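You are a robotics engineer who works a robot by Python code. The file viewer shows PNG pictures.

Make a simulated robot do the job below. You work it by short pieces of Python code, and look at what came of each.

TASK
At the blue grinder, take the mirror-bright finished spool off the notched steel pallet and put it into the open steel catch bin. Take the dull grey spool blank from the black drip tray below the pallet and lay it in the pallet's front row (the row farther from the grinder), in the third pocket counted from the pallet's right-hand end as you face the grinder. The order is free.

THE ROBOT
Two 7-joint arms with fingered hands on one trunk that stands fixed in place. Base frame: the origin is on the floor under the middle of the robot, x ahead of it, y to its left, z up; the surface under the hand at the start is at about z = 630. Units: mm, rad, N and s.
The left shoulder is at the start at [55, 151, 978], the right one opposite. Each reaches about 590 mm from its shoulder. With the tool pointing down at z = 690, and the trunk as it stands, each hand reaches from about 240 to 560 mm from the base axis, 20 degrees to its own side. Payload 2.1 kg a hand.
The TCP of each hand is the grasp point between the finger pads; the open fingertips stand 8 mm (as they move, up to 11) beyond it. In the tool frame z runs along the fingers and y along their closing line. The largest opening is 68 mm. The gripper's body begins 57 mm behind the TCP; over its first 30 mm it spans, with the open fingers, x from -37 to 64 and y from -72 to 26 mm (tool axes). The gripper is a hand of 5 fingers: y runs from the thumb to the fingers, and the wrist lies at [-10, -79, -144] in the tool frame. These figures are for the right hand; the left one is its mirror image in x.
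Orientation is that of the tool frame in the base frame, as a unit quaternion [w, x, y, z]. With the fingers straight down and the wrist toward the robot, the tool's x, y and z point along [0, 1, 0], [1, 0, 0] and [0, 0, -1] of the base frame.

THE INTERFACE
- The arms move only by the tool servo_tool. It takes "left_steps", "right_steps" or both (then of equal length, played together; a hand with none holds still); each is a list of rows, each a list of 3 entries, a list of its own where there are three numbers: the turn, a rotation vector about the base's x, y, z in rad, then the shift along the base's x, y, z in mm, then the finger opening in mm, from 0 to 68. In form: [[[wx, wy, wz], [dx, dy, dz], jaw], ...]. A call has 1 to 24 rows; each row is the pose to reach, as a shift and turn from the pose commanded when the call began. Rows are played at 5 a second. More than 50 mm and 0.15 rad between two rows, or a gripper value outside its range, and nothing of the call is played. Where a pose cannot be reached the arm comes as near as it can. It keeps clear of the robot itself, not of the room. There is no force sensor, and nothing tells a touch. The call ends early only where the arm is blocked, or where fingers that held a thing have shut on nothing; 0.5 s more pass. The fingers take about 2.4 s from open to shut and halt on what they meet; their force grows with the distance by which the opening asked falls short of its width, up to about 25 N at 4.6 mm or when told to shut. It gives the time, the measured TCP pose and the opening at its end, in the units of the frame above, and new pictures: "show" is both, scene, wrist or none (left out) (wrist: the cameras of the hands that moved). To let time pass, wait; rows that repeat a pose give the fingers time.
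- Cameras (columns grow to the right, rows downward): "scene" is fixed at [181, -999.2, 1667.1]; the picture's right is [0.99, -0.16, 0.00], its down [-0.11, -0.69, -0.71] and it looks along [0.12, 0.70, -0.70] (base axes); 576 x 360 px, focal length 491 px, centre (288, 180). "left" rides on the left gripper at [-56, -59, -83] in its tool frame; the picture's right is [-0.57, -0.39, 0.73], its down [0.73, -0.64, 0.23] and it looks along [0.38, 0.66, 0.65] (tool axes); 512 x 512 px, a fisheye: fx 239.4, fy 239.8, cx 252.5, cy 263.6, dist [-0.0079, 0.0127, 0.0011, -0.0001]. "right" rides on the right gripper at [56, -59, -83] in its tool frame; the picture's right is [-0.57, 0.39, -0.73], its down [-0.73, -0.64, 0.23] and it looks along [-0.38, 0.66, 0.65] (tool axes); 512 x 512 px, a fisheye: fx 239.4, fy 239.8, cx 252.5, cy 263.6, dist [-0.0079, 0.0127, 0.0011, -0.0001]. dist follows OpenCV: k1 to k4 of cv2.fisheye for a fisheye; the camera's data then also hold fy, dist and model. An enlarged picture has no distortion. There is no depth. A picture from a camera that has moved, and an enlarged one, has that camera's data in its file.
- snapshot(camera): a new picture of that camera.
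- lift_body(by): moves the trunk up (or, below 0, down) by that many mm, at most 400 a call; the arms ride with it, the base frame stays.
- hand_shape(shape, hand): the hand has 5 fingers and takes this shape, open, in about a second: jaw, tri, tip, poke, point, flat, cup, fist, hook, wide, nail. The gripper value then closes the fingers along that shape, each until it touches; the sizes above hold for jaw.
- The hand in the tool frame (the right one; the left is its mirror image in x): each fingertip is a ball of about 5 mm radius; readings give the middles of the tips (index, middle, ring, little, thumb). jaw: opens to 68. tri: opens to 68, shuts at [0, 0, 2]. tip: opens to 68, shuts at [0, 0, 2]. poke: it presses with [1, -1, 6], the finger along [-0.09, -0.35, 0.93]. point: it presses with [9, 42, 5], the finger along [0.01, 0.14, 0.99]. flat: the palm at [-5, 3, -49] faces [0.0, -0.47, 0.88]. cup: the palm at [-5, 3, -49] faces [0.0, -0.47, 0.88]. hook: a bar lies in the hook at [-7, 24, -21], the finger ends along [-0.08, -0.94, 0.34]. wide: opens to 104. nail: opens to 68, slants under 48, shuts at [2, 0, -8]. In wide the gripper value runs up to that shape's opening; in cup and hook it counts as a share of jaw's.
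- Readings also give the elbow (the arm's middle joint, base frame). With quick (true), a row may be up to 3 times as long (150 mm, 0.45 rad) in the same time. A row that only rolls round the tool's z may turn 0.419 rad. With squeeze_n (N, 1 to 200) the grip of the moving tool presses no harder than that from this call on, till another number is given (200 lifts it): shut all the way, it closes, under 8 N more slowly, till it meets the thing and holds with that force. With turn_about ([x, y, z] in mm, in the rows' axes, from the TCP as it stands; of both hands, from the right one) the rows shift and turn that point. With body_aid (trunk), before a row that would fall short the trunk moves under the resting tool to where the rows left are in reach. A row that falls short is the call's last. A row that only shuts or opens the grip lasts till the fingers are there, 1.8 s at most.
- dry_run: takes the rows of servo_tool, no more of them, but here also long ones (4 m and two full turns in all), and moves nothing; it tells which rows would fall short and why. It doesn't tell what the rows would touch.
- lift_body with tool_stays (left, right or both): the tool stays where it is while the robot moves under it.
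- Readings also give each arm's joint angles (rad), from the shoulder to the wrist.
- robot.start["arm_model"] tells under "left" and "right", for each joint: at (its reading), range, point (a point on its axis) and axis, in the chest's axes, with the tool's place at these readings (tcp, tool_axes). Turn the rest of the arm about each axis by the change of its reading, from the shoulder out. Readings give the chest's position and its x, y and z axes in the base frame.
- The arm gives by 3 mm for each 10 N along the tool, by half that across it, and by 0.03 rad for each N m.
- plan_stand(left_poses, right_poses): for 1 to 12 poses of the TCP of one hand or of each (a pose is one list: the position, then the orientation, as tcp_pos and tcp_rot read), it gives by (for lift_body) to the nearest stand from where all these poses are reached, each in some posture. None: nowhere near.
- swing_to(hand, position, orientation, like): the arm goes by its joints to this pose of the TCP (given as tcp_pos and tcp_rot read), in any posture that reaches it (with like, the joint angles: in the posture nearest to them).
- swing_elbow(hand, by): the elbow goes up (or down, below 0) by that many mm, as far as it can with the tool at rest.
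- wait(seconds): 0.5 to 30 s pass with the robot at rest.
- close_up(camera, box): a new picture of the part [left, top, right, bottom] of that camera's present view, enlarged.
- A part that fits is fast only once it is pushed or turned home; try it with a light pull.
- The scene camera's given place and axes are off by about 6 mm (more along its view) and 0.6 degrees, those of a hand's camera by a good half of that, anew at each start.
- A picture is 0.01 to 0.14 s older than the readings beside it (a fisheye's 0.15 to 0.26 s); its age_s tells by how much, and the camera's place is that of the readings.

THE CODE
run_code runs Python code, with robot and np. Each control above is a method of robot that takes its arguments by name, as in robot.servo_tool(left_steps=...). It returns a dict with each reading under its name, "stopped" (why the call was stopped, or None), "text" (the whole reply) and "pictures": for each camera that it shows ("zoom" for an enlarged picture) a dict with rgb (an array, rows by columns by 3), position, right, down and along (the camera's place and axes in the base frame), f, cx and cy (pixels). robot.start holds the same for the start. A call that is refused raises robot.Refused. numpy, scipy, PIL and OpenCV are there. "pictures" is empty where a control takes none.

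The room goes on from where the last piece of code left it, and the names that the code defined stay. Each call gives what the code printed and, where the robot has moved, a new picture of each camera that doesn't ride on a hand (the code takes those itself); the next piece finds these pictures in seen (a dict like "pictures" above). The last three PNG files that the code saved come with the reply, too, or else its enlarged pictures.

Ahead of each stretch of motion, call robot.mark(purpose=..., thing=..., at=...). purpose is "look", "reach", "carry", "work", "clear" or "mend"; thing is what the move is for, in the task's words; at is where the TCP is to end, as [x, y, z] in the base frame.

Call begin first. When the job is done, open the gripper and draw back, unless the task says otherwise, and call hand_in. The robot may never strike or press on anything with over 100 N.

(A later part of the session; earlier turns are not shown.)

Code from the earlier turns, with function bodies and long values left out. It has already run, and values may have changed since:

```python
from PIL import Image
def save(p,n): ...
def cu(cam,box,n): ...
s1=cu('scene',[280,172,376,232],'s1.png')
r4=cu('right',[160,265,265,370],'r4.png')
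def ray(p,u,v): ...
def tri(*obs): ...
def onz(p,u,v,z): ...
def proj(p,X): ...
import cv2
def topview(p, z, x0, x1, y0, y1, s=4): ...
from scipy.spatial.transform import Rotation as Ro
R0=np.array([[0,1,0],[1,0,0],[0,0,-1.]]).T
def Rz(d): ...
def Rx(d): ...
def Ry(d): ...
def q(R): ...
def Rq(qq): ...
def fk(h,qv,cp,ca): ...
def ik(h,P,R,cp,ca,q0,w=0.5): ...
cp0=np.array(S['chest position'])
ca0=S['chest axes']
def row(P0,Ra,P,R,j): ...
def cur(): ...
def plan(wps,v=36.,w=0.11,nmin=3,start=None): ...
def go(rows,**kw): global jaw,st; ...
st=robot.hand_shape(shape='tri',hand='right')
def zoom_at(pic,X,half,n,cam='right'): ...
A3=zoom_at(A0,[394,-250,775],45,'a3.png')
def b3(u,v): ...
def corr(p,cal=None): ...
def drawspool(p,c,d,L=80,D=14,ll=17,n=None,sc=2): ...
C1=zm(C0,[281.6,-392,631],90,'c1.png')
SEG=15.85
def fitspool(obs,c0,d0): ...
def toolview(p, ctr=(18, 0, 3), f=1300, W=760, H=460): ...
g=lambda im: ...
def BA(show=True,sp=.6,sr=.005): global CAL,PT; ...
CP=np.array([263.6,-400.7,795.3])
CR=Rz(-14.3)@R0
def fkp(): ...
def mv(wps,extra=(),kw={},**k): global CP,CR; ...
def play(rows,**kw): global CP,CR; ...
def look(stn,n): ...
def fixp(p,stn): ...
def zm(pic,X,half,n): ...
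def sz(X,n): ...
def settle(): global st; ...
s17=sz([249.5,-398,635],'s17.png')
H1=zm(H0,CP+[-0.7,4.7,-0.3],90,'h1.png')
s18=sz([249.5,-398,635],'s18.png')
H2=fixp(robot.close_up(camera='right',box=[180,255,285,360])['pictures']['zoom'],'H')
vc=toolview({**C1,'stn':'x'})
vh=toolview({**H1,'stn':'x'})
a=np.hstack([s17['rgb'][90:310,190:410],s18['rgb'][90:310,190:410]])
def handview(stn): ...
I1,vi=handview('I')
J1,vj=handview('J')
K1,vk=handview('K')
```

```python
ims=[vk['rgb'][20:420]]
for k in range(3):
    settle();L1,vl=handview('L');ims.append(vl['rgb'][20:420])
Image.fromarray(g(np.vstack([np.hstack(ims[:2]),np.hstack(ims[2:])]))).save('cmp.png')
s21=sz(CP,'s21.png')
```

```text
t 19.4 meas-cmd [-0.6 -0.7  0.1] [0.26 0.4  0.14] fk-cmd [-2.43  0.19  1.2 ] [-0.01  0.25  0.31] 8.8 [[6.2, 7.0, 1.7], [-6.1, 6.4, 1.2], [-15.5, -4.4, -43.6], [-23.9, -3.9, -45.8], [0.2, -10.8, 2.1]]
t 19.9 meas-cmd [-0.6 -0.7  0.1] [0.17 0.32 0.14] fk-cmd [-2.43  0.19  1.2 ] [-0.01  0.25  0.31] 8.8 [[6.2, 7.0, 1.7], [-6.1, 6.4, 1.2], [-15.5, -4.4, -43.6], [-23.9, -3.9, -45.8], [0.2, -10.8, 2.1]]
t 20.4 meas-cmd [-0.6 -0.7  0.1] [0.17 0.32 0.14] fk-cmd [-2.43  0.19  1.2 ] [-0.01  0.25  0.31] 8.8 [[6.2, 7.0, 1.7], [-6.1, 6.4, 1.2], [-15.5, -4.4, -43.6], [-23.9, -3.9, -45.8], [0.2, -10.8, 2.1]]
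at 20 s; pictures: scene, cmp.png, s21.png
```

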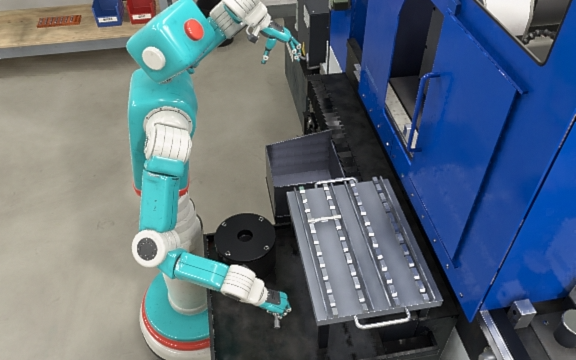

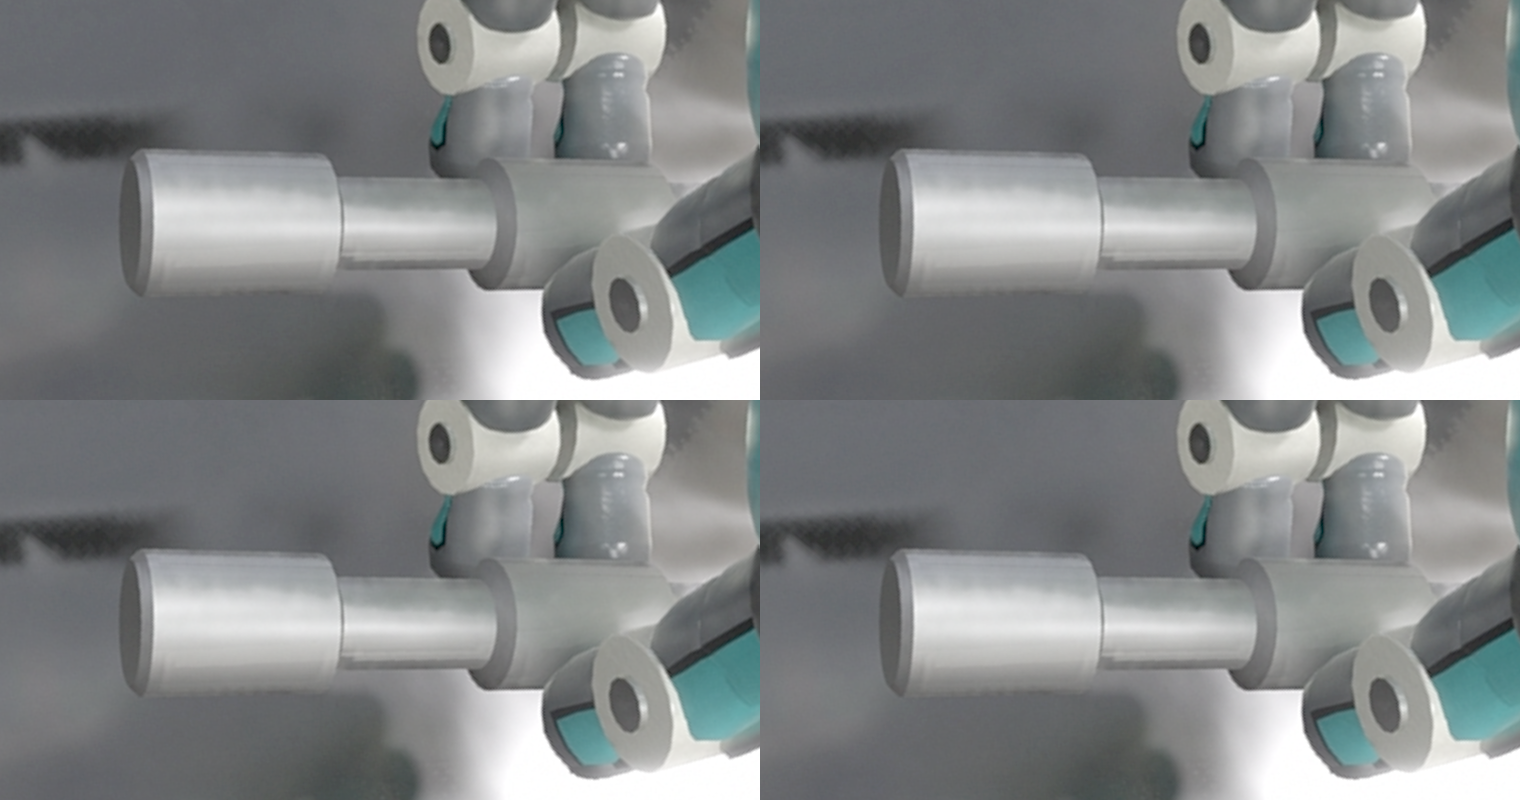

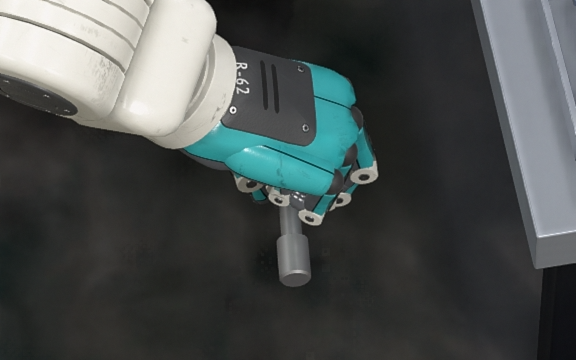

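```python
robot.mark(purpose='carry',thing='dull grey spool blank',at=[389,-412.5,779])
o=mv([([252,-398,730],Rz(-8)@R0,0),([266,-401,795],Rz(-22)@R0,0),([322,-407,820],Rz(-58)@R0,0),([389,-413.5,800],Rz(-90)@R0,0)],v=22,w=0.085,extra=[0])
M1,vm=handview('Mm')
Image.fromarray(g(np.vstack([vl['rgb'],vm['rgb']]))).save('cmp.png')
M0=look('Mm','m0.png')
s22=sz(CP+[0,0,-10],'s22.png')
```

```text
stopped None
time_s: 26.2
right_tcp_pos: [389.2, -414.0, 801.1]
right_tcp_rot: [-0.004, 1.0, 0.001, 0.002]
right_grip_width: 8.2
right_shape: tri
right_fingertips: [[5.7, 7.6, 3.1], [-6.1, 6.4, 1.2], [-16.2, -2.4, -43.6], [-23.8, -2.6, -46.8], [0.2, -10.1, 1.8]]
right_joint angles: [0.955, 0.831, -0.295, 1.264, 0.185, -1.84, 1.311]
right_elbow: [180.3, -306.1, 889.8]
right joints allow a turn about the tool's z of: [0.524, -2.094]
trunk travel left (down, up): [-220.0, 684.0]
chest position: [38.7, -1.7, 980.8]
chest axes: [[0.9872, 0.0003, -0.1596], [0.0, 1.0, 0.0019], [0.1596, -0.0019, 0.9872]]
rows 24 cmd [ 389.  -413.5  800. ] meas-cmd [ 0.2 -0.5  1.1] [ 0.46 -0.23  0.11] fk-cmd [-3.99  0.18  3.46] [ 0.18 -0.51  0.17]
at 26 s; pictures: scene, cmp.png, m0.png, s22.png
```

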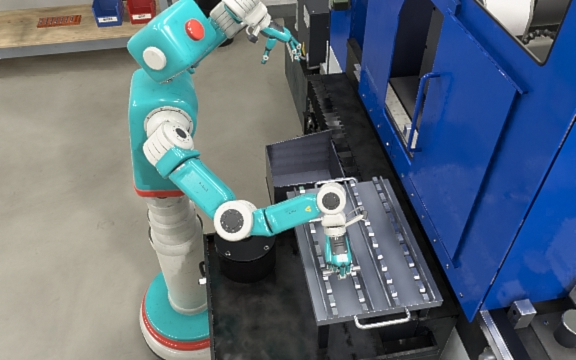

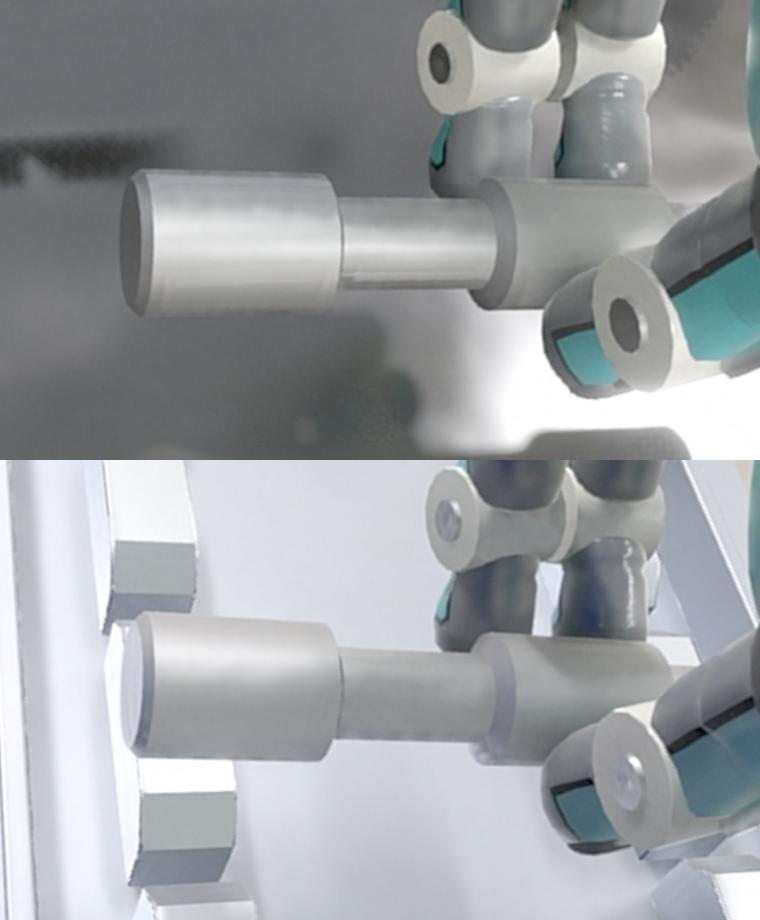

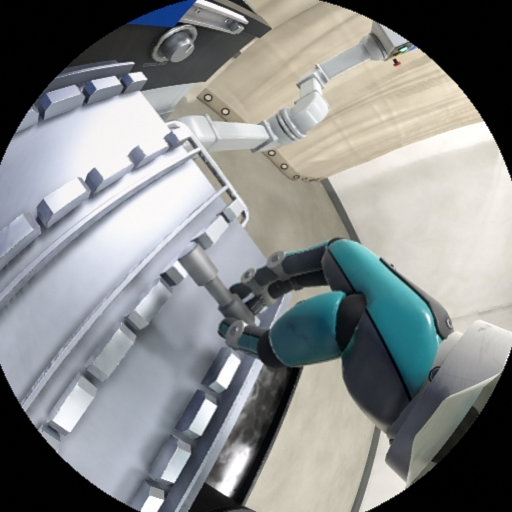

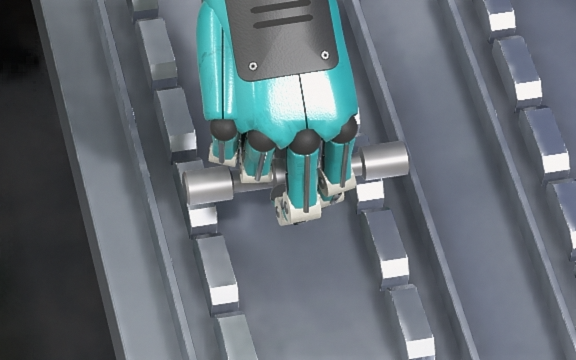

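```python
M2=fixp(robot.close_up(camera='right',box=[70,190,290,410])['pictures']['zoom'],'Mm')
Image.fromarray(M2['rgb']).resize((1024,1024),Image.BICUBIC).save('m2.png')
def back(v,p,u,w):
    o,d=ray(v,u+.5,w+.5);return tuple(proj(corr({**p,'stn':'x'}),o+100*d)-.5)
c,d=fitspool([(M1,2.5*SEG,*back(vm,M1,134,684)),(M1,1.5*SEG,*back(vm,M1,330,692)),(M1,.5*SEG,*back(vm,M1,489,698)),(s22,-2*SEG,209,186),(s22,2*SEG,385,160)],CP,CR[:,0]);print(c,d,CR.T@(c-CP),CR.T@d)
a=topview(corr(M2),774,325,460,-510,-340,5);b=topview(corr(s22),774,325,460,-510,-340,5)
Image.fromarray(np.vstack([a,b])).save('top.png')
```

```text
res [ -0.     1.84   3.03  -2.94  -6.11  -4.48 -10.65 -13.99  -5.22 -18.49 -11.27]
[ 388.15 -381.37  762.92] [ 0.98 -0.06  0.21] [ -0.85 -32.13  37.08] [ 0.98  0.06 -0.21]
at 26 s; pictures: m2.png, top.png
```

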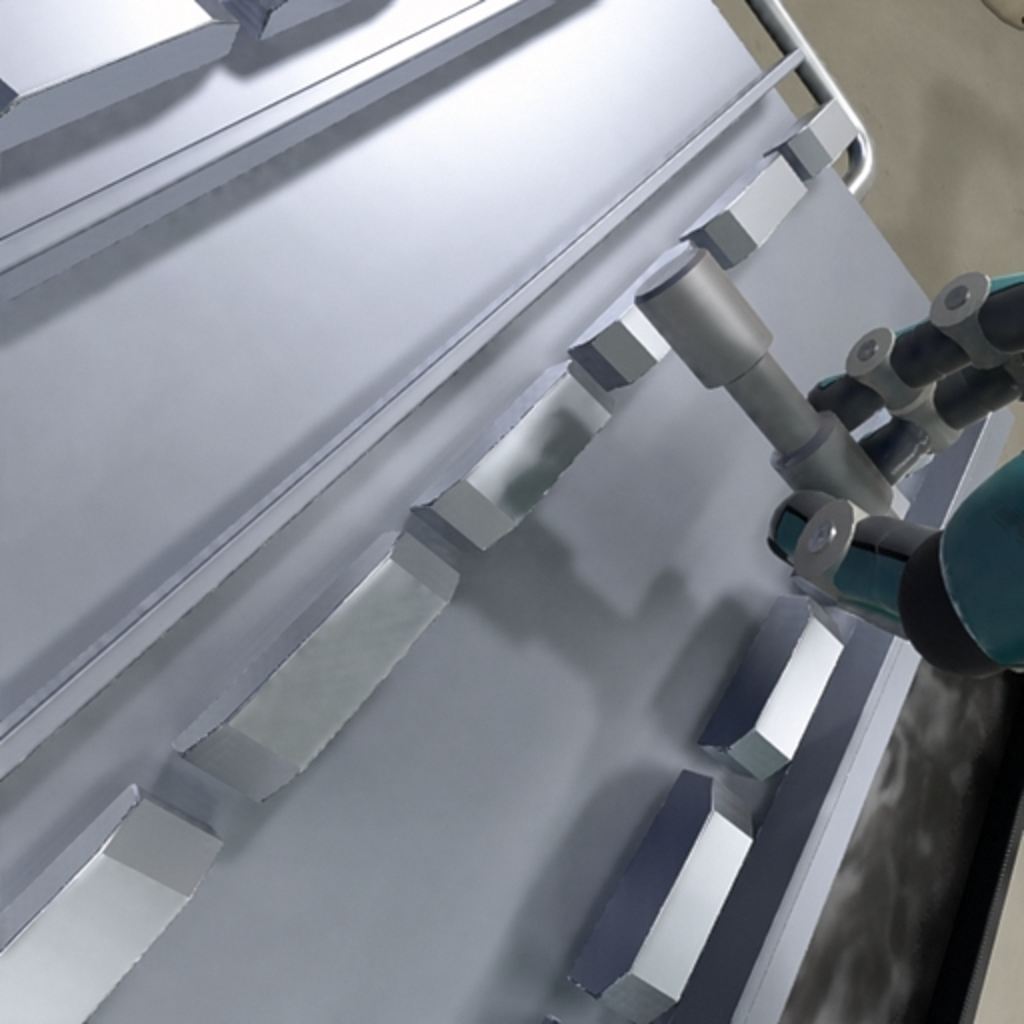

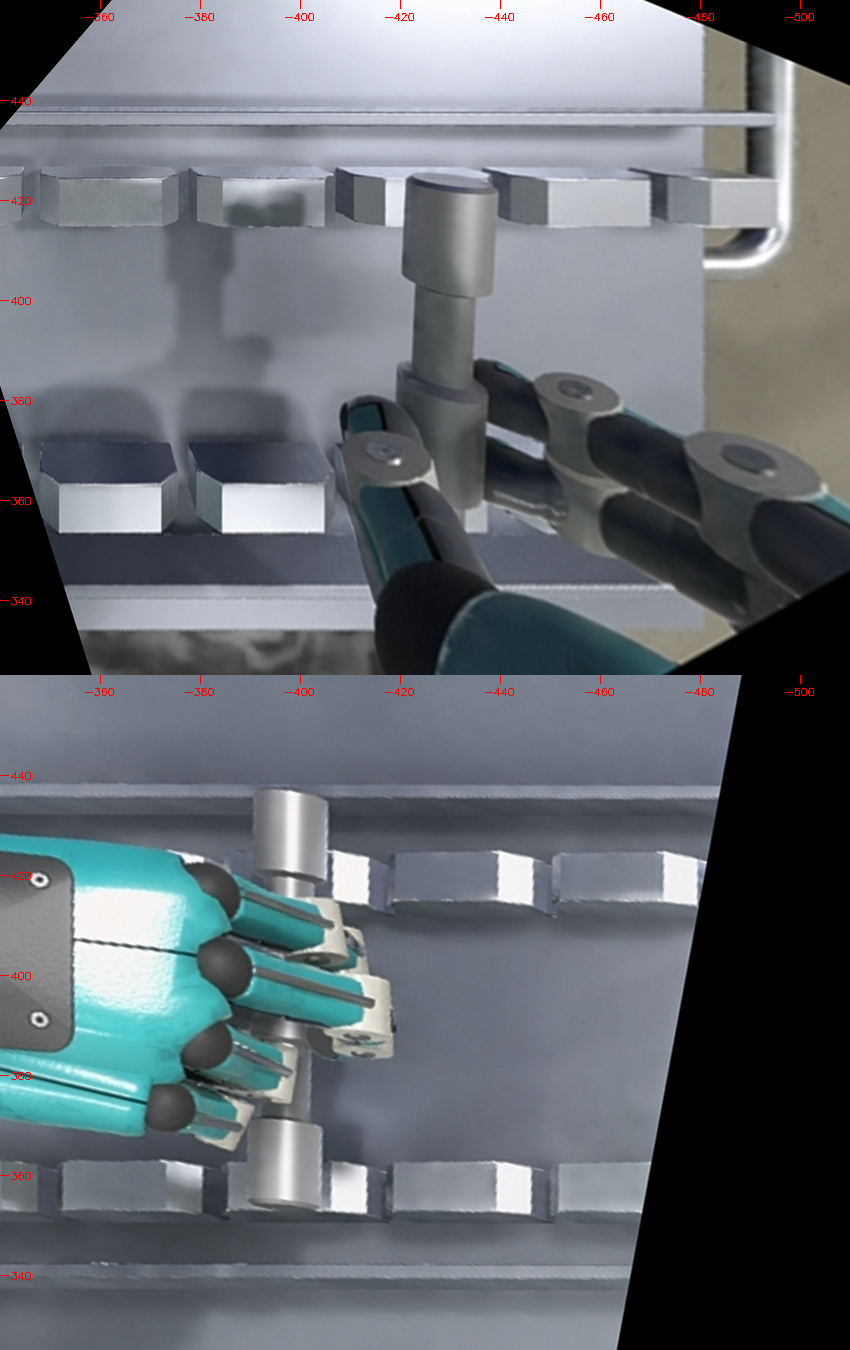

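```python
c,d=fitspool([(M1,2.5*SEG,*back(vm,M1,134,224)),(M1,1.5*SEG,*back(vm,M1,330,232)),(M1,.5*SEG,*back(vm,M1,489,238)),(s22,-2*SEG,209,186),(s22,2*SEG,385,160)],CP,CR[:,0]);print(c,d,CR.T@(c-CP),(CR.T@d).round(3).tolist())
def viap(p,X): return (corr(p),*proj(corr(p),X))
print('tooth corner',tri(viap(M2,[414.8,-449.5,774]),viap(s22,[414.2,-451.4,774])),tri(viap(M2,[424.4,-449.5,774]),viap(s22,[424.5,-451.4,774])))
print('tooth corner r4',tri(viap(r4,[414,-451.2,775]),viap(s22,[414.2,-451.4,774])),tri(viap(r4,[414,-451.2,775]),viap(M2,[414.8,-449.5,774])))
def sideview(p,x,y0,y1,z0,z1,s=12):
    ys=np.arange(y1,y0,-1/s);zs=np.arange(z1,z0,-1/s);Y,Z=np.meshgrid(ys,zs);Pp=np.stack([np.full_like(Y,x),Y,Z],-1)-p['position']
    cc=np.stack([Pp@p['right'],Pp@p['down'],Pp@p['along']],-1)
    im=cv2.remap(p['rgb'],(p['cx']+p['f']*cc[...,0]/cc[...,2]).astype('f4'),(p['cy']+p['f']*cc[...,1]/cc[...,2]).astype('f4'),cv2.INTER_CUBIC).copy()
    for z in range(int(z0),int(z1),5): cv2.line(im,(0,int((z1-z)*s)),(8,int((z1-z)*s)),(255,0,0),1);cv2.putText(im,str(z),(10,int((z1-z)*s)+4),0,0.4,(255,0,0),1)
    return im
Image.fromarray(sideview(corr(A3),352.5,-290,-220,755,790)).save('side.png')
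```

```text
res [ 0.    0.53  0.71 -1.36 -2.04  0.15 -0.33 -1.7  -0.19 -2.38 -1.16]
[ 388.87 -412.39  796.95] [ 1.   -0.02  0.03] [-0.13 -1.11  3.05] [0.999, 0.019, -0.034]
tooth corner (array([ 414.5, -450.6,  772.7]), [0.0, 0.0]) (array([ 424.5, -450.6,  772.8]), [0.3, 0.3])
tooth corner r4 (array([ 414.2, -451.6,  774.4]), [0.2, 0.2]) (array([ 414.6, -451.3,  773.2]), [0.9, 0.9])
at 26 s; pictures: side.png
```

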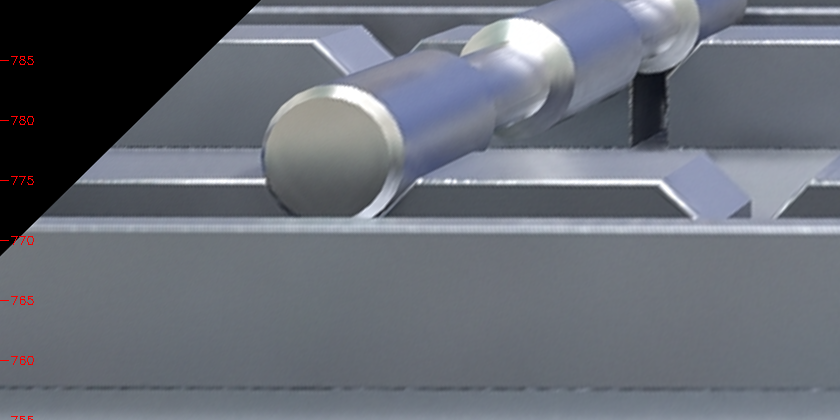

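```python
robot.mark(purpose='carry',thing='dull grey spool blank',at=[389,-412.3,777.7])
o=mv([([389,-412.3,777.7],Ry(1)@Rz(-89)@R0,0)],v=10,extra=[0])
N1,vn=handview('N')
Image.fromarray(np.vstack([vm['rgb'],vn['rgb']])).save('cmp.png')
N2=fixp(robot.close_up(camera='right',box=[130,170,310,350])['pictures']['zoom'],'N');save(N2,'n2.png')
s23=sz([389,-425,775],'s23.png')
```

```text
stopped None
time_s: 28.0
right_tcp_pos: [388.4, -411.9, 777.7]
right_tcp_rot: [-0.005, 1.0, 0.011, -0.008]
right_grip_width: 6.9
right_shape: tri
right_fingertips: [[5.7, 7.6, 3.1], [-6.0, 7.4, 2.7], [-16.2, -2.4, -43.6], [-23.8, -2.6, -46.8], [-1.2, -9.2, 2.0]]
right_joint angles: [0.915, 0.805, -0.302, 1.222, 0.178, -1.78, 1.321]
right_elbow: [177.0, -304.8, 880.1]
right joints allow a turn about the tool's z of: [0.524, -2.094]
trunk travel left (down, up): [-220.0, 684.0]
chest position: [38.5, -1.0, 980.3]
chest axes: [[0.9873, 0.0002, -0.1591], [0.0002, 1.0, 0.0023], [0.1591, -0.0023, 0.9873]]
rows 6 cmd [ 389.  -412.3  777.7] meas-cmd [-0.6  0.4  0. ] [ 0.57 -0.08  0.26] fk-cmd [-2.93  1.22  2.2 ] [ 0.52 -0.35  0.1 ]
at 28 s; pictures: scene, cmp.png, n2.png, s23.png
```

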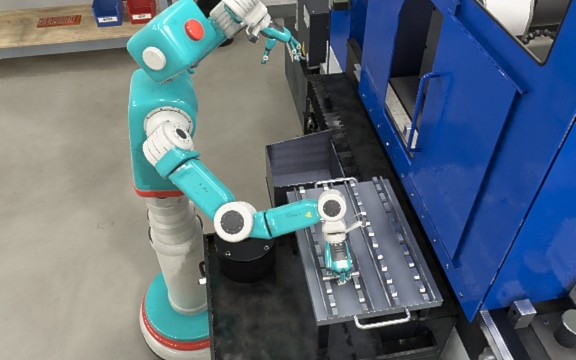

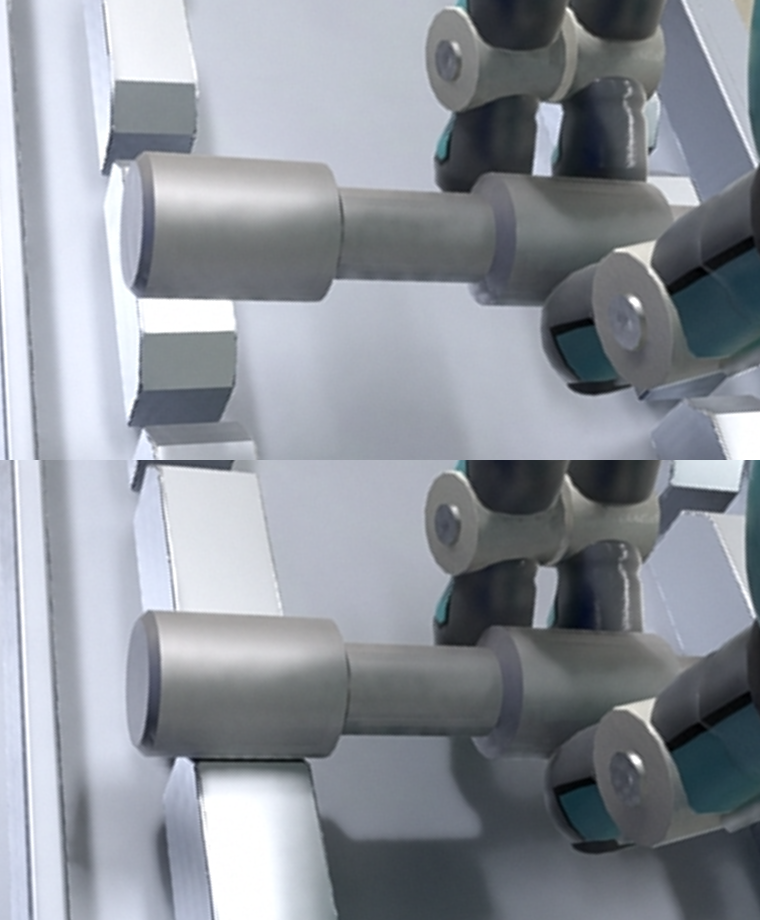

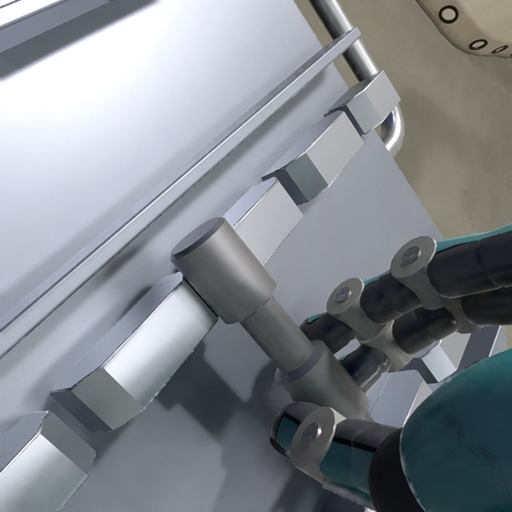

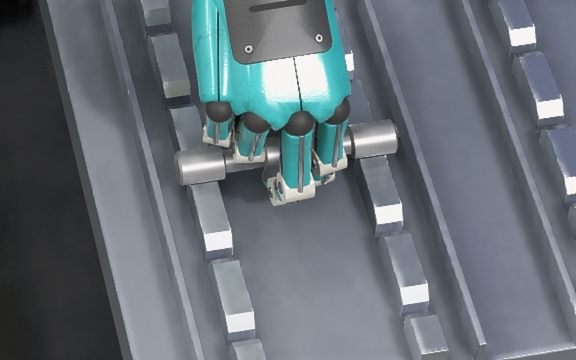

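```python
s24=cu('scene',[240,170,432,290],'s24.png');s24['stn']='S'
im=cv2.resize(s24['rgb'],None,fx=2,fy=2,interpolation=cv2.INTER_CUBIC)
for t in ([56,-59,-83],[-10,-79,-144],[70,-59,-83],[-50,-60,-115],[-38,0,-60]):
    u=proj(corr(s24),CP+CR@np.array(t,float))*2;cv2.circle(im,(int(u[0]),int(u[1])),4,(255,0,0),-1)
Image.fromarray(im).save('s24.png')
for tilt in (0,10,15,20):
    Rf=Rx(tilt)@Rz(-90)@R0
    for nm,Rbin,Pb in [('y0',Ry(20)@R0,[410,-30]),('y-30',Rz(-30)@Ry(20)@R0,[400,-40])]:
        seq=[([389,-412,800],CR),([391,-248,803],Rf),([391,-248,775],Rf),([391,-248,805],Rf),(Pb+[810],Rbin),(Pb+[645],Rbin)]
        print(tilt,nm,robot.dry_run(right_steps=[row(CP,CR,P,R,24) for P,R in seq])['text'].split('\n')[0])
        qq=np.array(st['right_joint angles']);Pp,Rp=CP,CR
        for P,R in seq:
            for t in np.linspace(0,1,7)[1:]:
                Rt=Ro.from_rotvec(t*Ro.from_matrix(R@Rp.T).as_rotvec()).as_matrix()@Rp
                qq,e=ik('right',Pp+t*(np.array(P)-Pp),Rt,cp0,ca0,qq)
            Pp,Rp=np.array(P),R;pts=fk('right',qq,cp0,ca0)[2]
            if tilt in(0,15):print('   ',qq,round(e,1),pts[3].round(),pts[5].round())
```

```text
s24.png (360, 576, 3) {'position': array([ 181. , -999.2, 1667.1]), 'right': array([ 0.99, -0.16,  0.  ]), 'down': array([-0.11, -0.69, -0.71]), 'along': array([ 0.12,  0.7 , -0.7 ]), 'f': 1472.7, 'cx': 144.0, 'cy': 30.0, 'age_s': 0.087}
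0 y0 every row is in reach
    [ 0.99  0.81 -0.32  1.21  0.17 -1.83  1.29] 0.0 [ 187. -304.  889.] [ 380. -333.  944.]
    [ 1.55  0.81 -1.45  1.61  0.96 -2.01  2.24] 0.0 [ 221. -293.  950.] [ 381. -169.  947.]
    [ 1.48  0.8  -1.47  1.58  0.92 -1.94  2.27] 0.0 [ 220. -291.  939.] [ 381. -169.  919.]
    [ 1.56  0.82 -1.46  1.61  0.97 -2.01  2.25] 0.0 [ 221. -293.  952.] [ 381. -169.  949.]
    [ 1.6   0.36 -1.41  1.45  1.18 -1.53  1.07] 0.0 [ 267. -205.  956.] [385. -40. 972.]
    [ 1.25  0.22 -1.58  1.07  0.95 -1.09  1.01] 0.0 [ 249. -174.  878.] [385. -40. 807.]
0 y-30 every row is in reach
    [ 0.99  0.81 -0.32  1.21  0.17 -1.83  1.29] 0.0 [ 187. -304.  889.] [ 380. -333.  944.]
    [ 1.55  0.81 -1.45  1.61  0.96 -2.01  2.24] 0.0 [ 221. -293.  950.] [ 381. -169.  947.]
    [ 1.48  0.8  -1.47  1.58  0.92 -1.94  2.27] 0.0 [ 220. -291.  939.] [ 381. -169.  919.]
    [ 1.56  0.82 -1.46  1.61  0.97 -2.01  2.25] 0.0 [ 221. -293.  952.] [ 381. -169.  949.]
    [ 1.59  0.37 -1.4   1.53  1.14 -1.71  1.62] 0.0 [ 266. -207.  952.] [373. -36. 972.]
    [ 1.24  0.25 -1.58  1.16  0.87 -1.27  1.59] 0.0 [ 248. -180.  876.] [373. -36. 807.]
10 y0 every row is in reach
10 y-30 every row is in reach
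15 y0 every row is in reach
    [ 0.99  0.81 -0.32  1.21  0.17 -1.83  1.29] 0.0 [ 187. -304.  889.] [ 380. -333.  944.]
    [ 1.29  0.85 -1.    1.58  0.94 -2.01  2.07] 0.0 [ 205. -302.  923.] [ 381. -209.  962.]
    [ 1.23  0.85 -1.02  1.56  0.91 -1.93  2.08] 0.0 [ 202. -301.  912.] [ 381. -209.  934.]
    [ 1.31  0.86 -1.01  1.58  0.95 -2.01  2.07] 0.0 [ 205. -303.  925.] [ 381. -209.  964.]
    [ 1.46  0.32 -1.2   1.45  1.02 -1.66  1.  ] 0.0 [ 264. -198.  931.] [385. -40. 972.]
    [ 1.15  0.21 -1.37  1.07  0.8  -1.17  0.93] 0.0 [ 241. -172.  862.] [385. -40. 807.]
15 y-30 every row is in reach
    [ 0.99  0.81 -0.32  1.21  0.17 -1.83  1.29] 0.0 [ 187. -304.  889.] [ 380. -333.  944.]
    [ 1.29  0.85 -1.    1.58  0.94 -2.01  2.07] 0.0 [ 205. -302.  923.] [ 381. -209.  962.]
    [ 1.23  0.85 -1.02  1.56  0.91 -1.93  2.08] 0.0 [ 202. -301.  912.] [ 381. -209.  934.]
    [ 1.31  0.86 -1.01  1.58  0.95 -2.01  2.07] 0.0 [ 205. -303.  925.] [ 381. -209.  964.]
    [ 1.44  0.33 -1.18  1.53  0.97 -1.84  1.54] 0.0 [ 263. -200.  926.] [373. -36. 972.]
    [ 1.12  0.24 -1.37  1.16  0.71 -1.35  1.5 ] 0.0 [ 237. -178.  858.] [373. -36. 807.]
20 y0 every row is in reach
20 y-30 every row is in reach
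at 28 s; pictures: scene, s24.png
```

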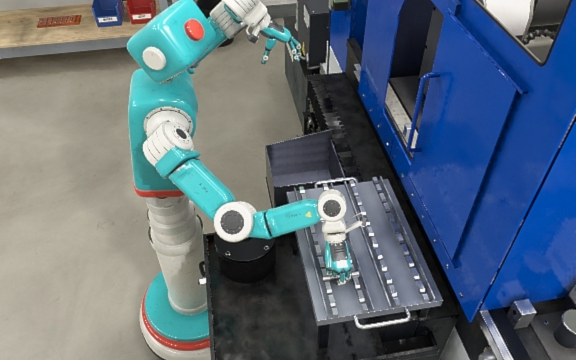

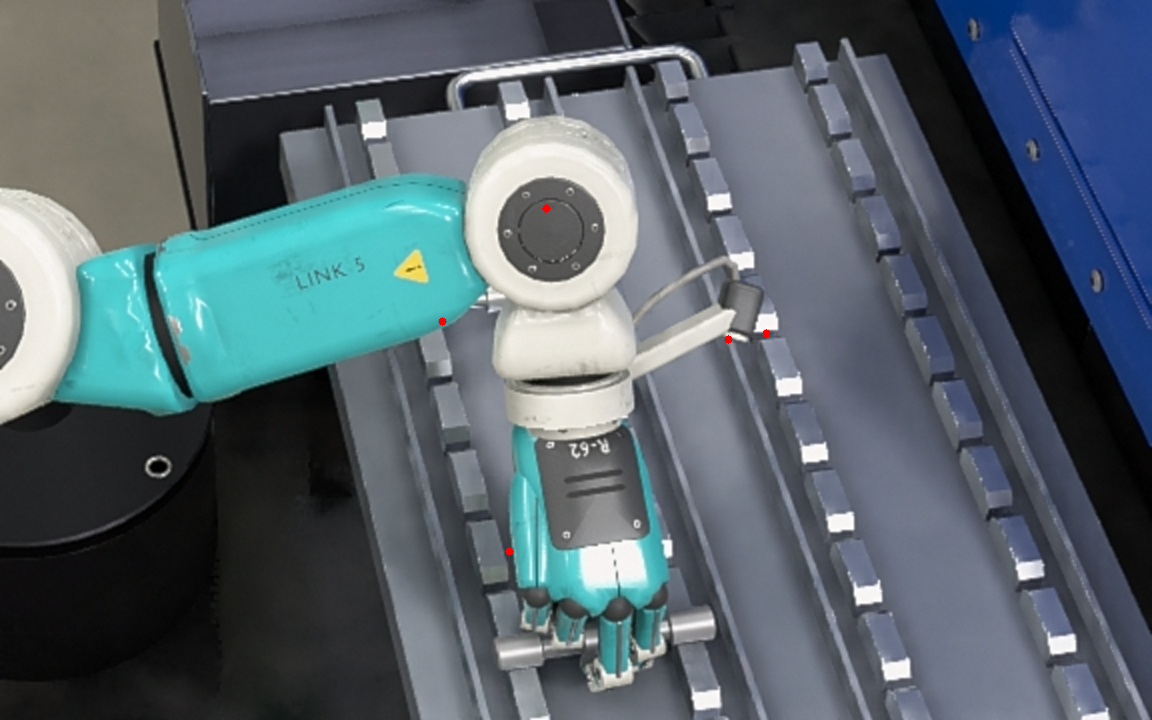

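```python
robot.mark(purpose='clear',thing='dull grey spool blank',at=[389,-412,800])
o=play([[[0,0,0],[0,0,-0.6],26.],[[0,0,0],[0,0,6],26.],[[0,0,0],[0,0,16],26.],[[0,0,0],[0,3,22],26.]])
robot.mark(purpose='reach',thing='mirror-bright finished spool',at=[391.7,-248.3,776])
Rf=Rx(8)@Rz(-90)@R0
o=mv([([390,-330,803],Rx(5)@Rz(-90)@R0,26),([391.7,-250,797],Rf,26)],v=32,extra=[26])
O0=look('O','o0.png')
O1=zm(O0,[396,-248,778],90,'o1.png')
s25=sz([391,-248,780],'s25.png')
s26=sz([389,-440,775],'s26.png')
for n in('f_a','f_m','f_b'): print(proj(corr(O1),PT[n]+[0,0,-2]))
```

```text
stopped None
time_s: 30.0
right_tcp_pos: [388.6, -407.7, 798.8]
right_tcp_rot: [-0.005, 1.0, 0.011, -0.008]
right_grip_width: 25.4
right_shape: tri
right_fingertips: [[6.1, 17.7, 3.0], [-5.0, 18.2, 2.7], [-16.6, -3.8, -36.8], [-23.6, -5.5, -40.7], [0.1, -17.5, 2.1]]
right_joint angles: [0.951, 0.82, -0.297, 1.276, 0.182, -1.859, 1.297]
right_elbow: [183.0, -304.5, 886.0]
right joints allow a turn about the tool's z of: [0.524, -2.094]
trunk travel left (down, up): [-220.0, 684.0]
chest position: [39.8, -2.5, 980.4]
chest axes: [[0.9872, 0.0002, -0.1596], [0.0, 1.0, 0.0017], [0.1596, -0.0017, 0.9872]]
rows 4 cmd [ 389.  -409.3  799.7] meas-cmd [-0.4  1.6 -0.9] [ 0.57 -0.08  0.26] fk-cmd [-4.55  1.74  1.78] [ 0.47 -0.31  0.1 ]
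stopped None
time_s: 31.7
right_tcp_pos: [391.3, -250.0, 796.5]
right_tcp_rot: [-0.072, 0.997, 0.002, 0.0]
right_grip_width: 25.3
right_shape: tri
right_fingertips: [[6.1, 17.7, 3.0], [-5.0, 18.2, 2.7], [-16.9, -4.1, -36.6], [-23.6, -5.5, -40.7], [0.1, -17.5, 2.1]]
right_joint angles: [1.339, 0.853, -1.124, 1.623, 0.897, -2.021, 2.129]
right_elbow: [208.2, -300.1, 924.6]
right joints allow a turn about the tool's z of: [1.222, -3.491]
trunk travel left (down, up): [-220.0, 684.0]
chest position: [40.0, -2.0, 980.5]
chest axes: [[0.9872, 0.0002, -0.1597], [0.0, 1.0, 0.0012], [0.1597, -0.0012, 0.9872]]
rows 8 cmd [ 391.7 -250.   797. ] meas-cmd [-0.4  0.  -0.5] [ 0.26 -0.02  0.23] fk-cmd [-3.48  0.44  1.57] [ 0.3  -0.28  0.34]
[370.39 318.88]
[295.41 238.64]
[204.62 139.15]
at 32 s; pictures: scene, o1.png, s25.png, s26.png
```

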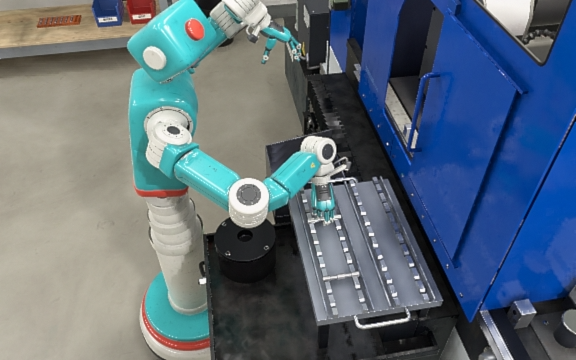

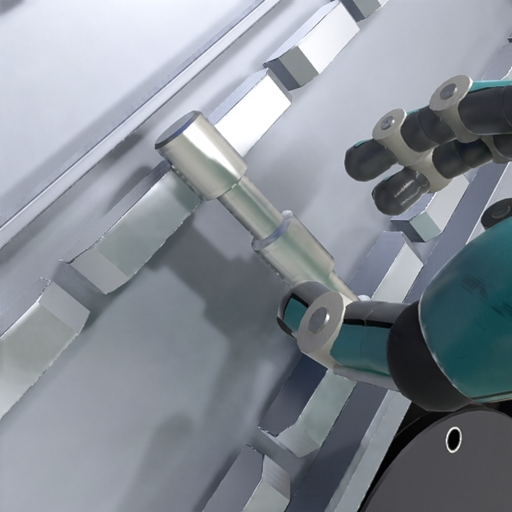

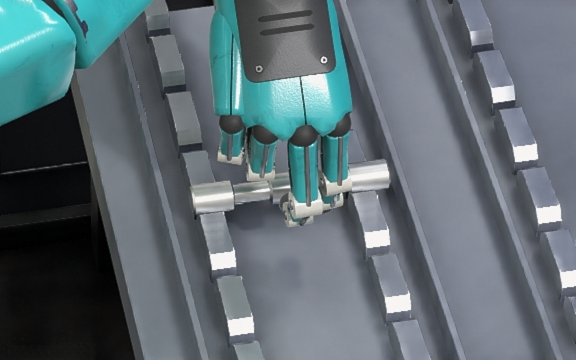

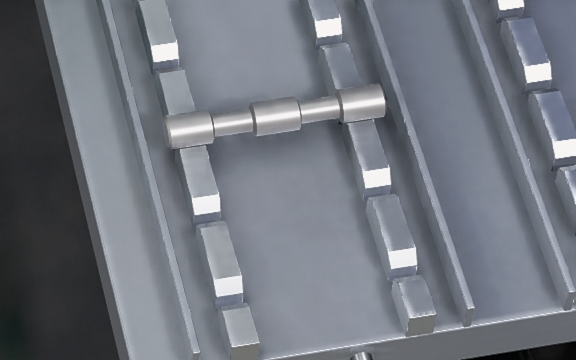

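```python
for z in (773,775,777): print(z,onz(corr(O1),201.5,155.5,z),onz(corr(O1),293.5,252.5,z),onz(corr(s1),266.5,282.5,z),onz(corr(s1),344.5,273.5,z),'blank',onz(corr(s26),276.5,117.5,z))
c,d=fitspool([(O1,2*SEG,201,155),(O1,0,293,252),(O1,2.5*SEG,177,129),(s1,0,266,282),(s1,2*SEG,344,273),(s1,-2*SEG,189,293)],CP,CR[:,0]);print(c,d.round(3).tolist())
a=topview(corr(O1),773,340,450,-320,-180,5);b=topview(corr(s1),773,340,450,-320,-180,5)
Image.fromarray(np.vstack([a,b])).save('top.png')
```

```text
773 [ 421.4 -246.6  773. ] [ 388.8 -246.6  773. ] [ 392.7 -245.   773. ] [ 424.5 -246.2  773. ] blank [ 391.  -411.4  773. ]
775 [ 421.9 -245.9  775. ] [ 389.8 -245.9  775. ] [ 392.2 -246.7  775. ] [ 424.  -247.8  775. ] blank [ 390.5 -412.7  775. ]
777 [ 422.4 -245.1  777. ] [ 390.9 -245.1  777. ] [ 391.8 -248.3  777. ] [ 423.5 -249.5  777. ] blank [ 390. -414.  777.]
res [ 0.    0.05 -0.58 -0.21 -1.39 -1.18 -1.26 -2.49 -0.33 -2.97 -1.48 -2.75 -0.14]
[ 390.36 -246.08  775.2 ] [1.0, 0.004, -0.001]
at 32 s; pictures: top.png
```

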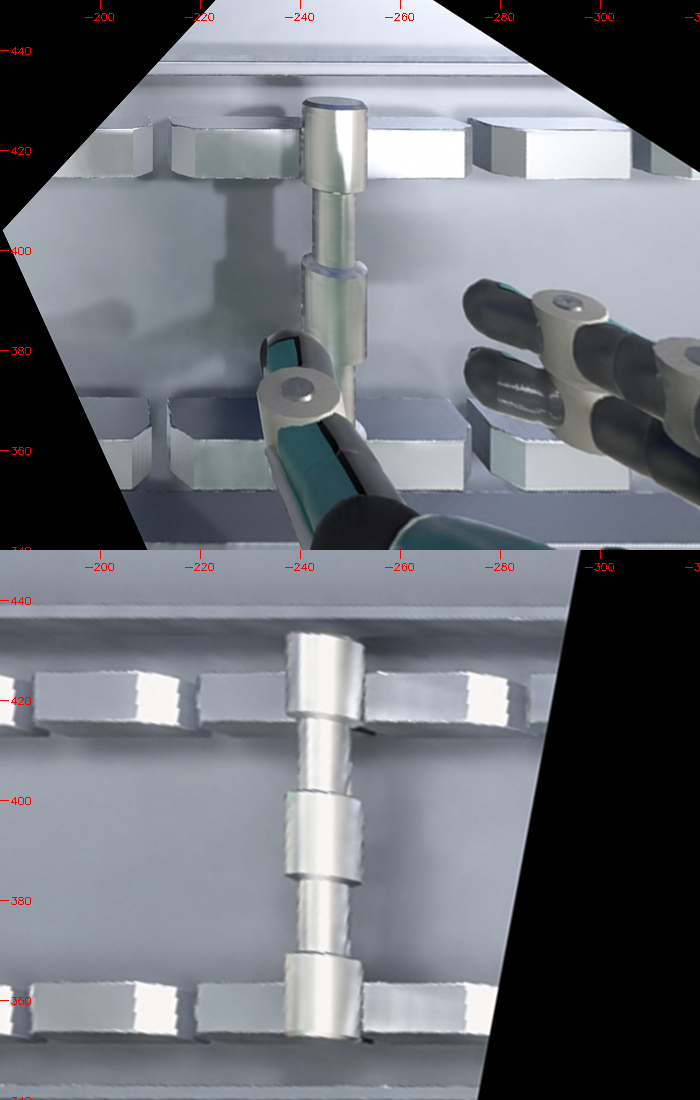

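```python
robot.mark(purpose='reach',thing='mirror-bright finished spool',at=[390.4,-246.6,776.3])
o=mv([([390.4,-246.6,776.3],Rf,23)],v=12,extra=[0],kw=dict(squeeze_n=6))
P1,vp=handview('P')
Image.fromarray(np.vstack([vm['rgb'],vp['rgb']])).save('cmp.png')
s27=sz([391,-248,780],'s27.png')
```

```text
stopped None
time_s: 34.3
right_tcp_pos: [390.1, -246.9, 776.3]
right_tcp_rot: [-0.073, 0.997, 0.002, 0.0]
right_grip_width: 3.1
right_shape: tri
right_fingertips: [[4.7, 3.3, 2.3], [-6.3, 2.8, 0.9], [-17.8, -5.1, -40.2], [-24.0, -5.2, -43.1], [0.0, -4.7, 1.2]]
right_joint angles: [1.388, 0.874, -1.286, 1.63, 0.958, -1.918, 2.211]
right_elbow: [205.1, -303.1, 928.2]
right joints allow a turn about the tool's z of: [1.396, -3.491]
trunk travel left (down, up): [-220.0, 684.0]
chest position: [40.1, -2.2, 980.2]
chest axes: [[0.9871, 0.0003, -0.1599], [0.0, 1.0, 0.0014], [0.1599, -0.0014, 0.9871]]
rows 5 cmd [ 390.4 -246.6  776.3] meas-cmd [-0.3 -0.3  0. ] [ 0.38 -0.02  0.23] fk-cmd [-4.64  0.16  2.88] [ 0.29 -0.37  0.32]
at 34 s; pictures: scene, cmp.png, s27.png
```

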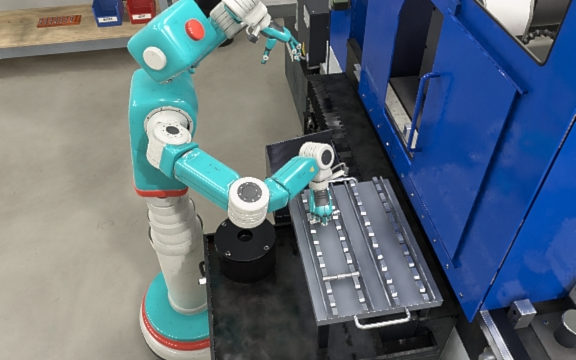

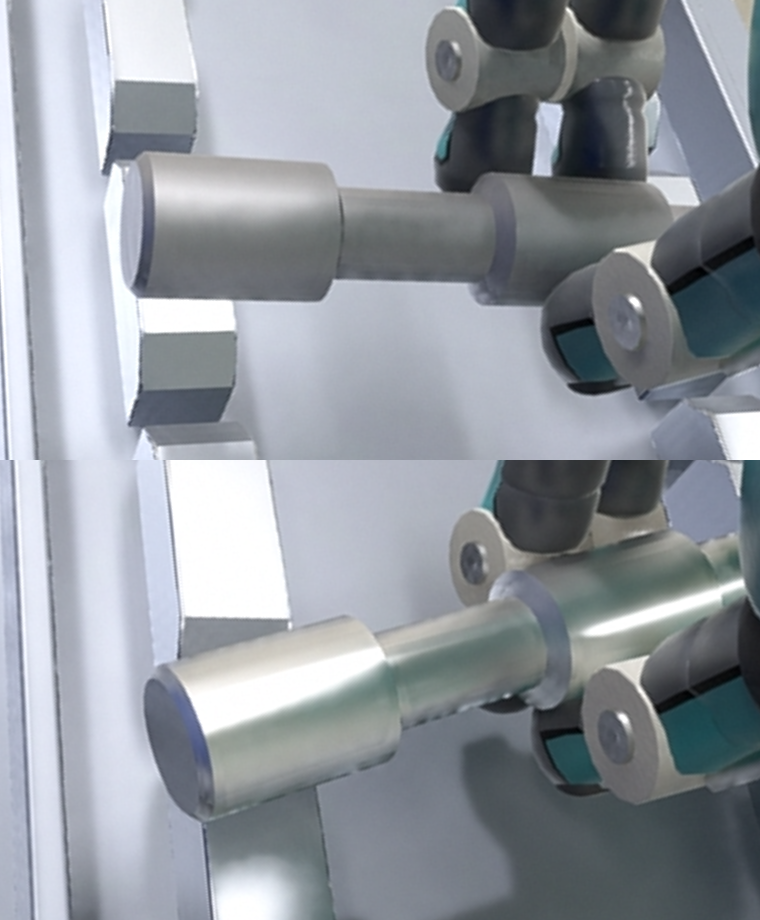

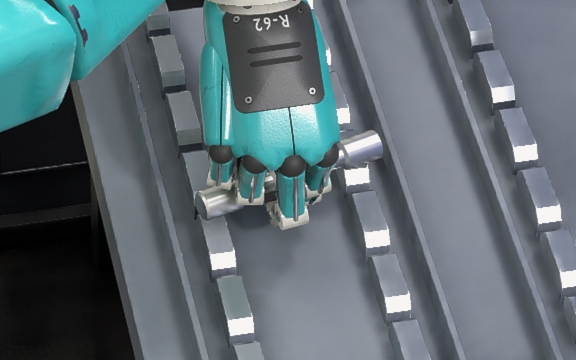

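```python
settle()
Q1,vq=handview('Q')
Image.fromarray(np.vstack([vp['rgb'],vq['rgb']])).save('cmp.png')
Q2=fixp(robot.close_up(camera='right',box=[175,225,325,375])['pictures']['zoom'],'Q');Image.fromarray(g(Q2['rgb'])).resize((1024,1024),Image.BICUBIC).save('q2.png')
s28=sz([391,-248,780],'s28.png')
```

```text
t 34.8 meas-cmd [-0.3 -0.3  0.1] [ 0.38 -0.02  0.23] fk-cmd [-4.64  0.16  2.88] [ 0.29 -0.37  0.32] 2.0 [[6.6, 2.7, 3.2], [-5.5, 1.9, 1.4], [-16.7, -4.2, -40.8], [-24.9, -6.3, -46.1], [-0.7, -5.9, 0.6]]
at 35 s; pictures: scene, cmp.png, q2.png, s28.png
```

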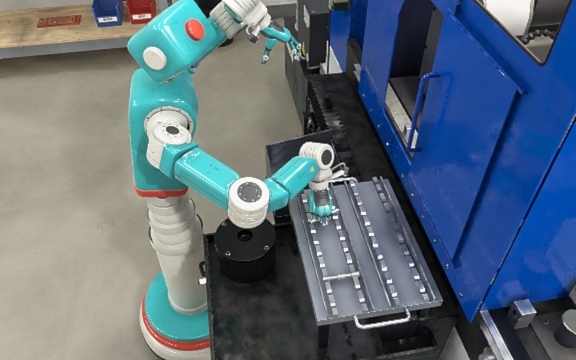

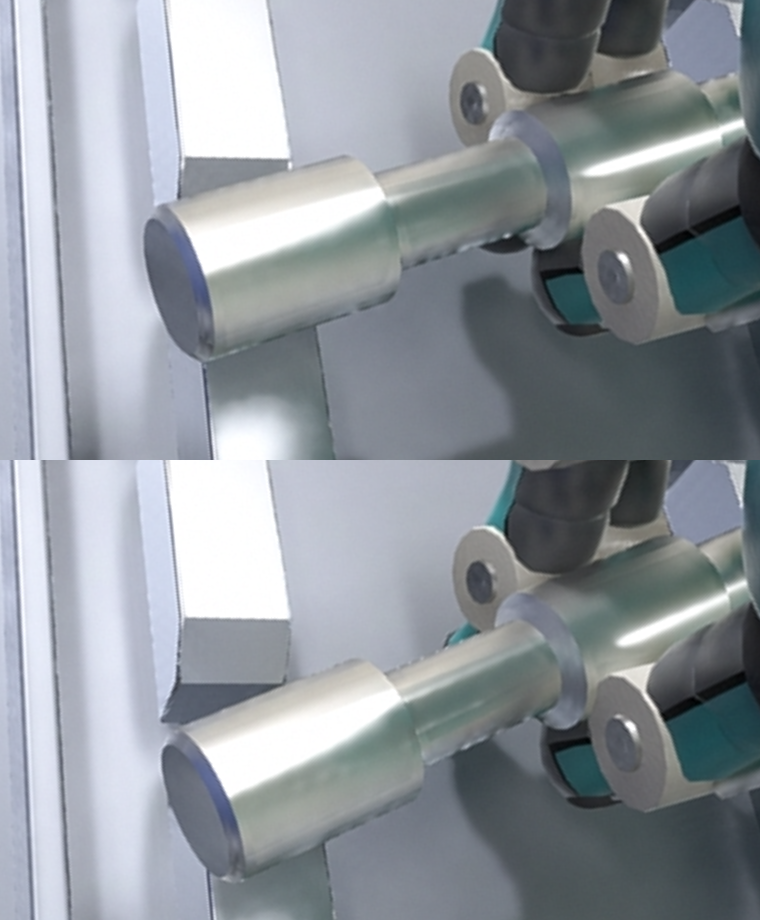

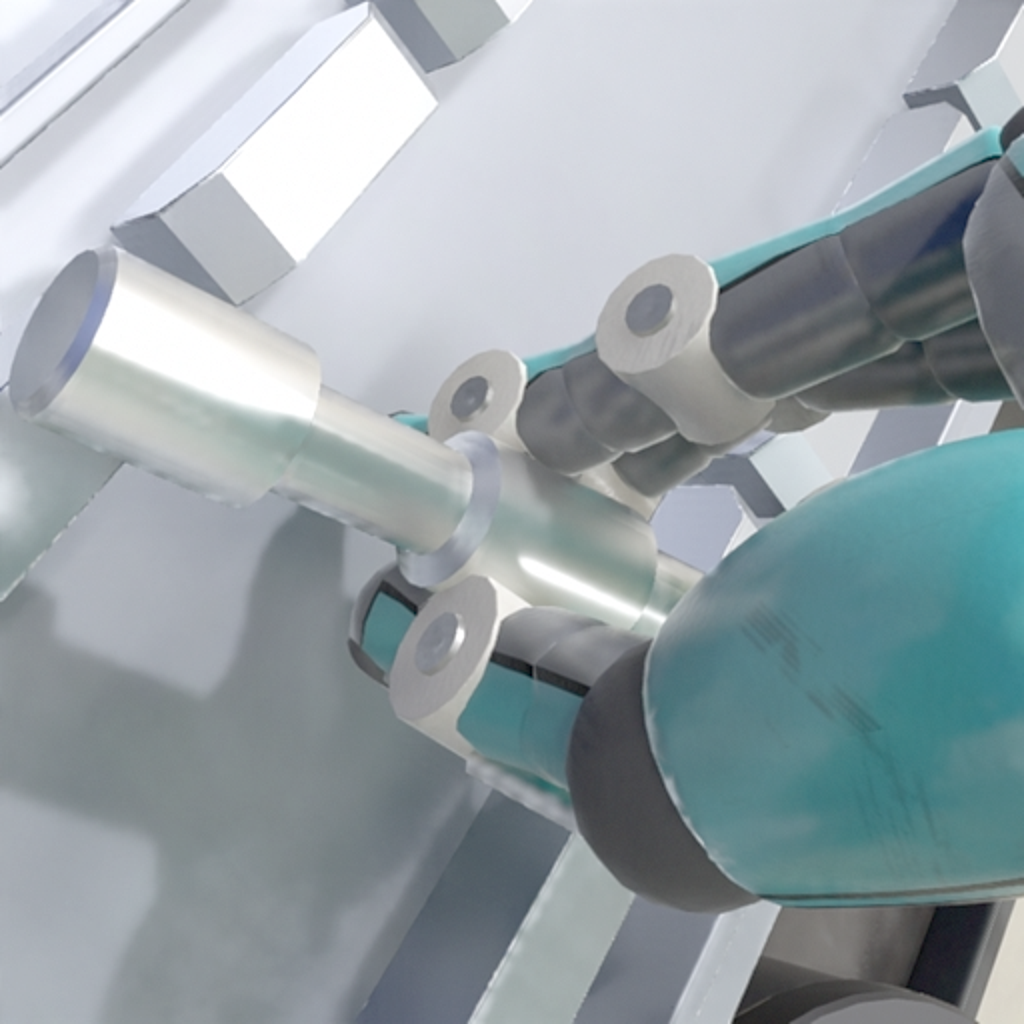

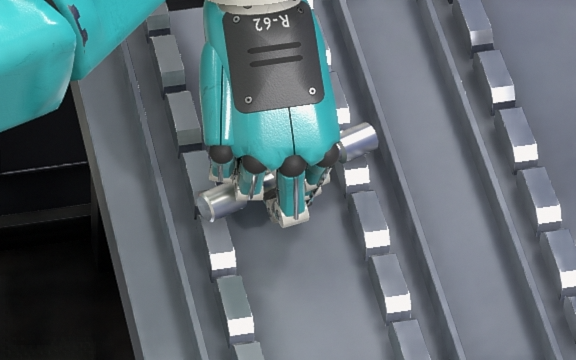

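```python
settle()
T1,vt=handview('T')
Image.fromarray(np.vstack([vq['rgb'],vt['rgb']])).save('cmp.png')
s29=sz([391,-248,780],'s29.png')
c,d=fitspool([(Q1,2.5*SEG,*back(vq,Q1,194,348)),(Q1,1.5*SEG,*back(vq,Q1,386,270)),(Q1,.5*SEG,*back(vq,Q1,542,201)),(Q1,-.5*SEG,*back(vq,Q1,690,138)),(s28,-2*SEG,219,201),(s28,-2.5*SEG,205,207),(s28,2*SEG,355,141)],CP+[0,0,10],CR[:,0]);print(c,d.round(3).tolist(),CR.T@(c-CP),CR.T@d)
```

```text
t 35.3 meas-cmd [-0.3 -0.3  0.1] [ 0.38 -0.02  0.23] fk-cmd [-4.64  0.16  2.88] [ 0.29 -0.37  0.32] 2.4 [[6.6, 2.7, 3.2], [-5.5, 1.9, 1.4], [-16.0, -4.0, -42.2], [-24.2, -3.8, -46.4], [-0.7, -5.9, 0.6]]
res [-0.    1.06  1.05 -0.4  -0.97  0.41  0.08 -1.45 -0.91  0.8  -1.42 -0.64 -0.75 -1.25 -0.07]
[ 390.87 -246.14  784.97] [0.933, 0.357, -0.055] [ 0.47 -1.67 -8.52] [ 0.93 -0.35  0.1 ]
at 35 s; pictures: scene, cmp.png, s29.png
```

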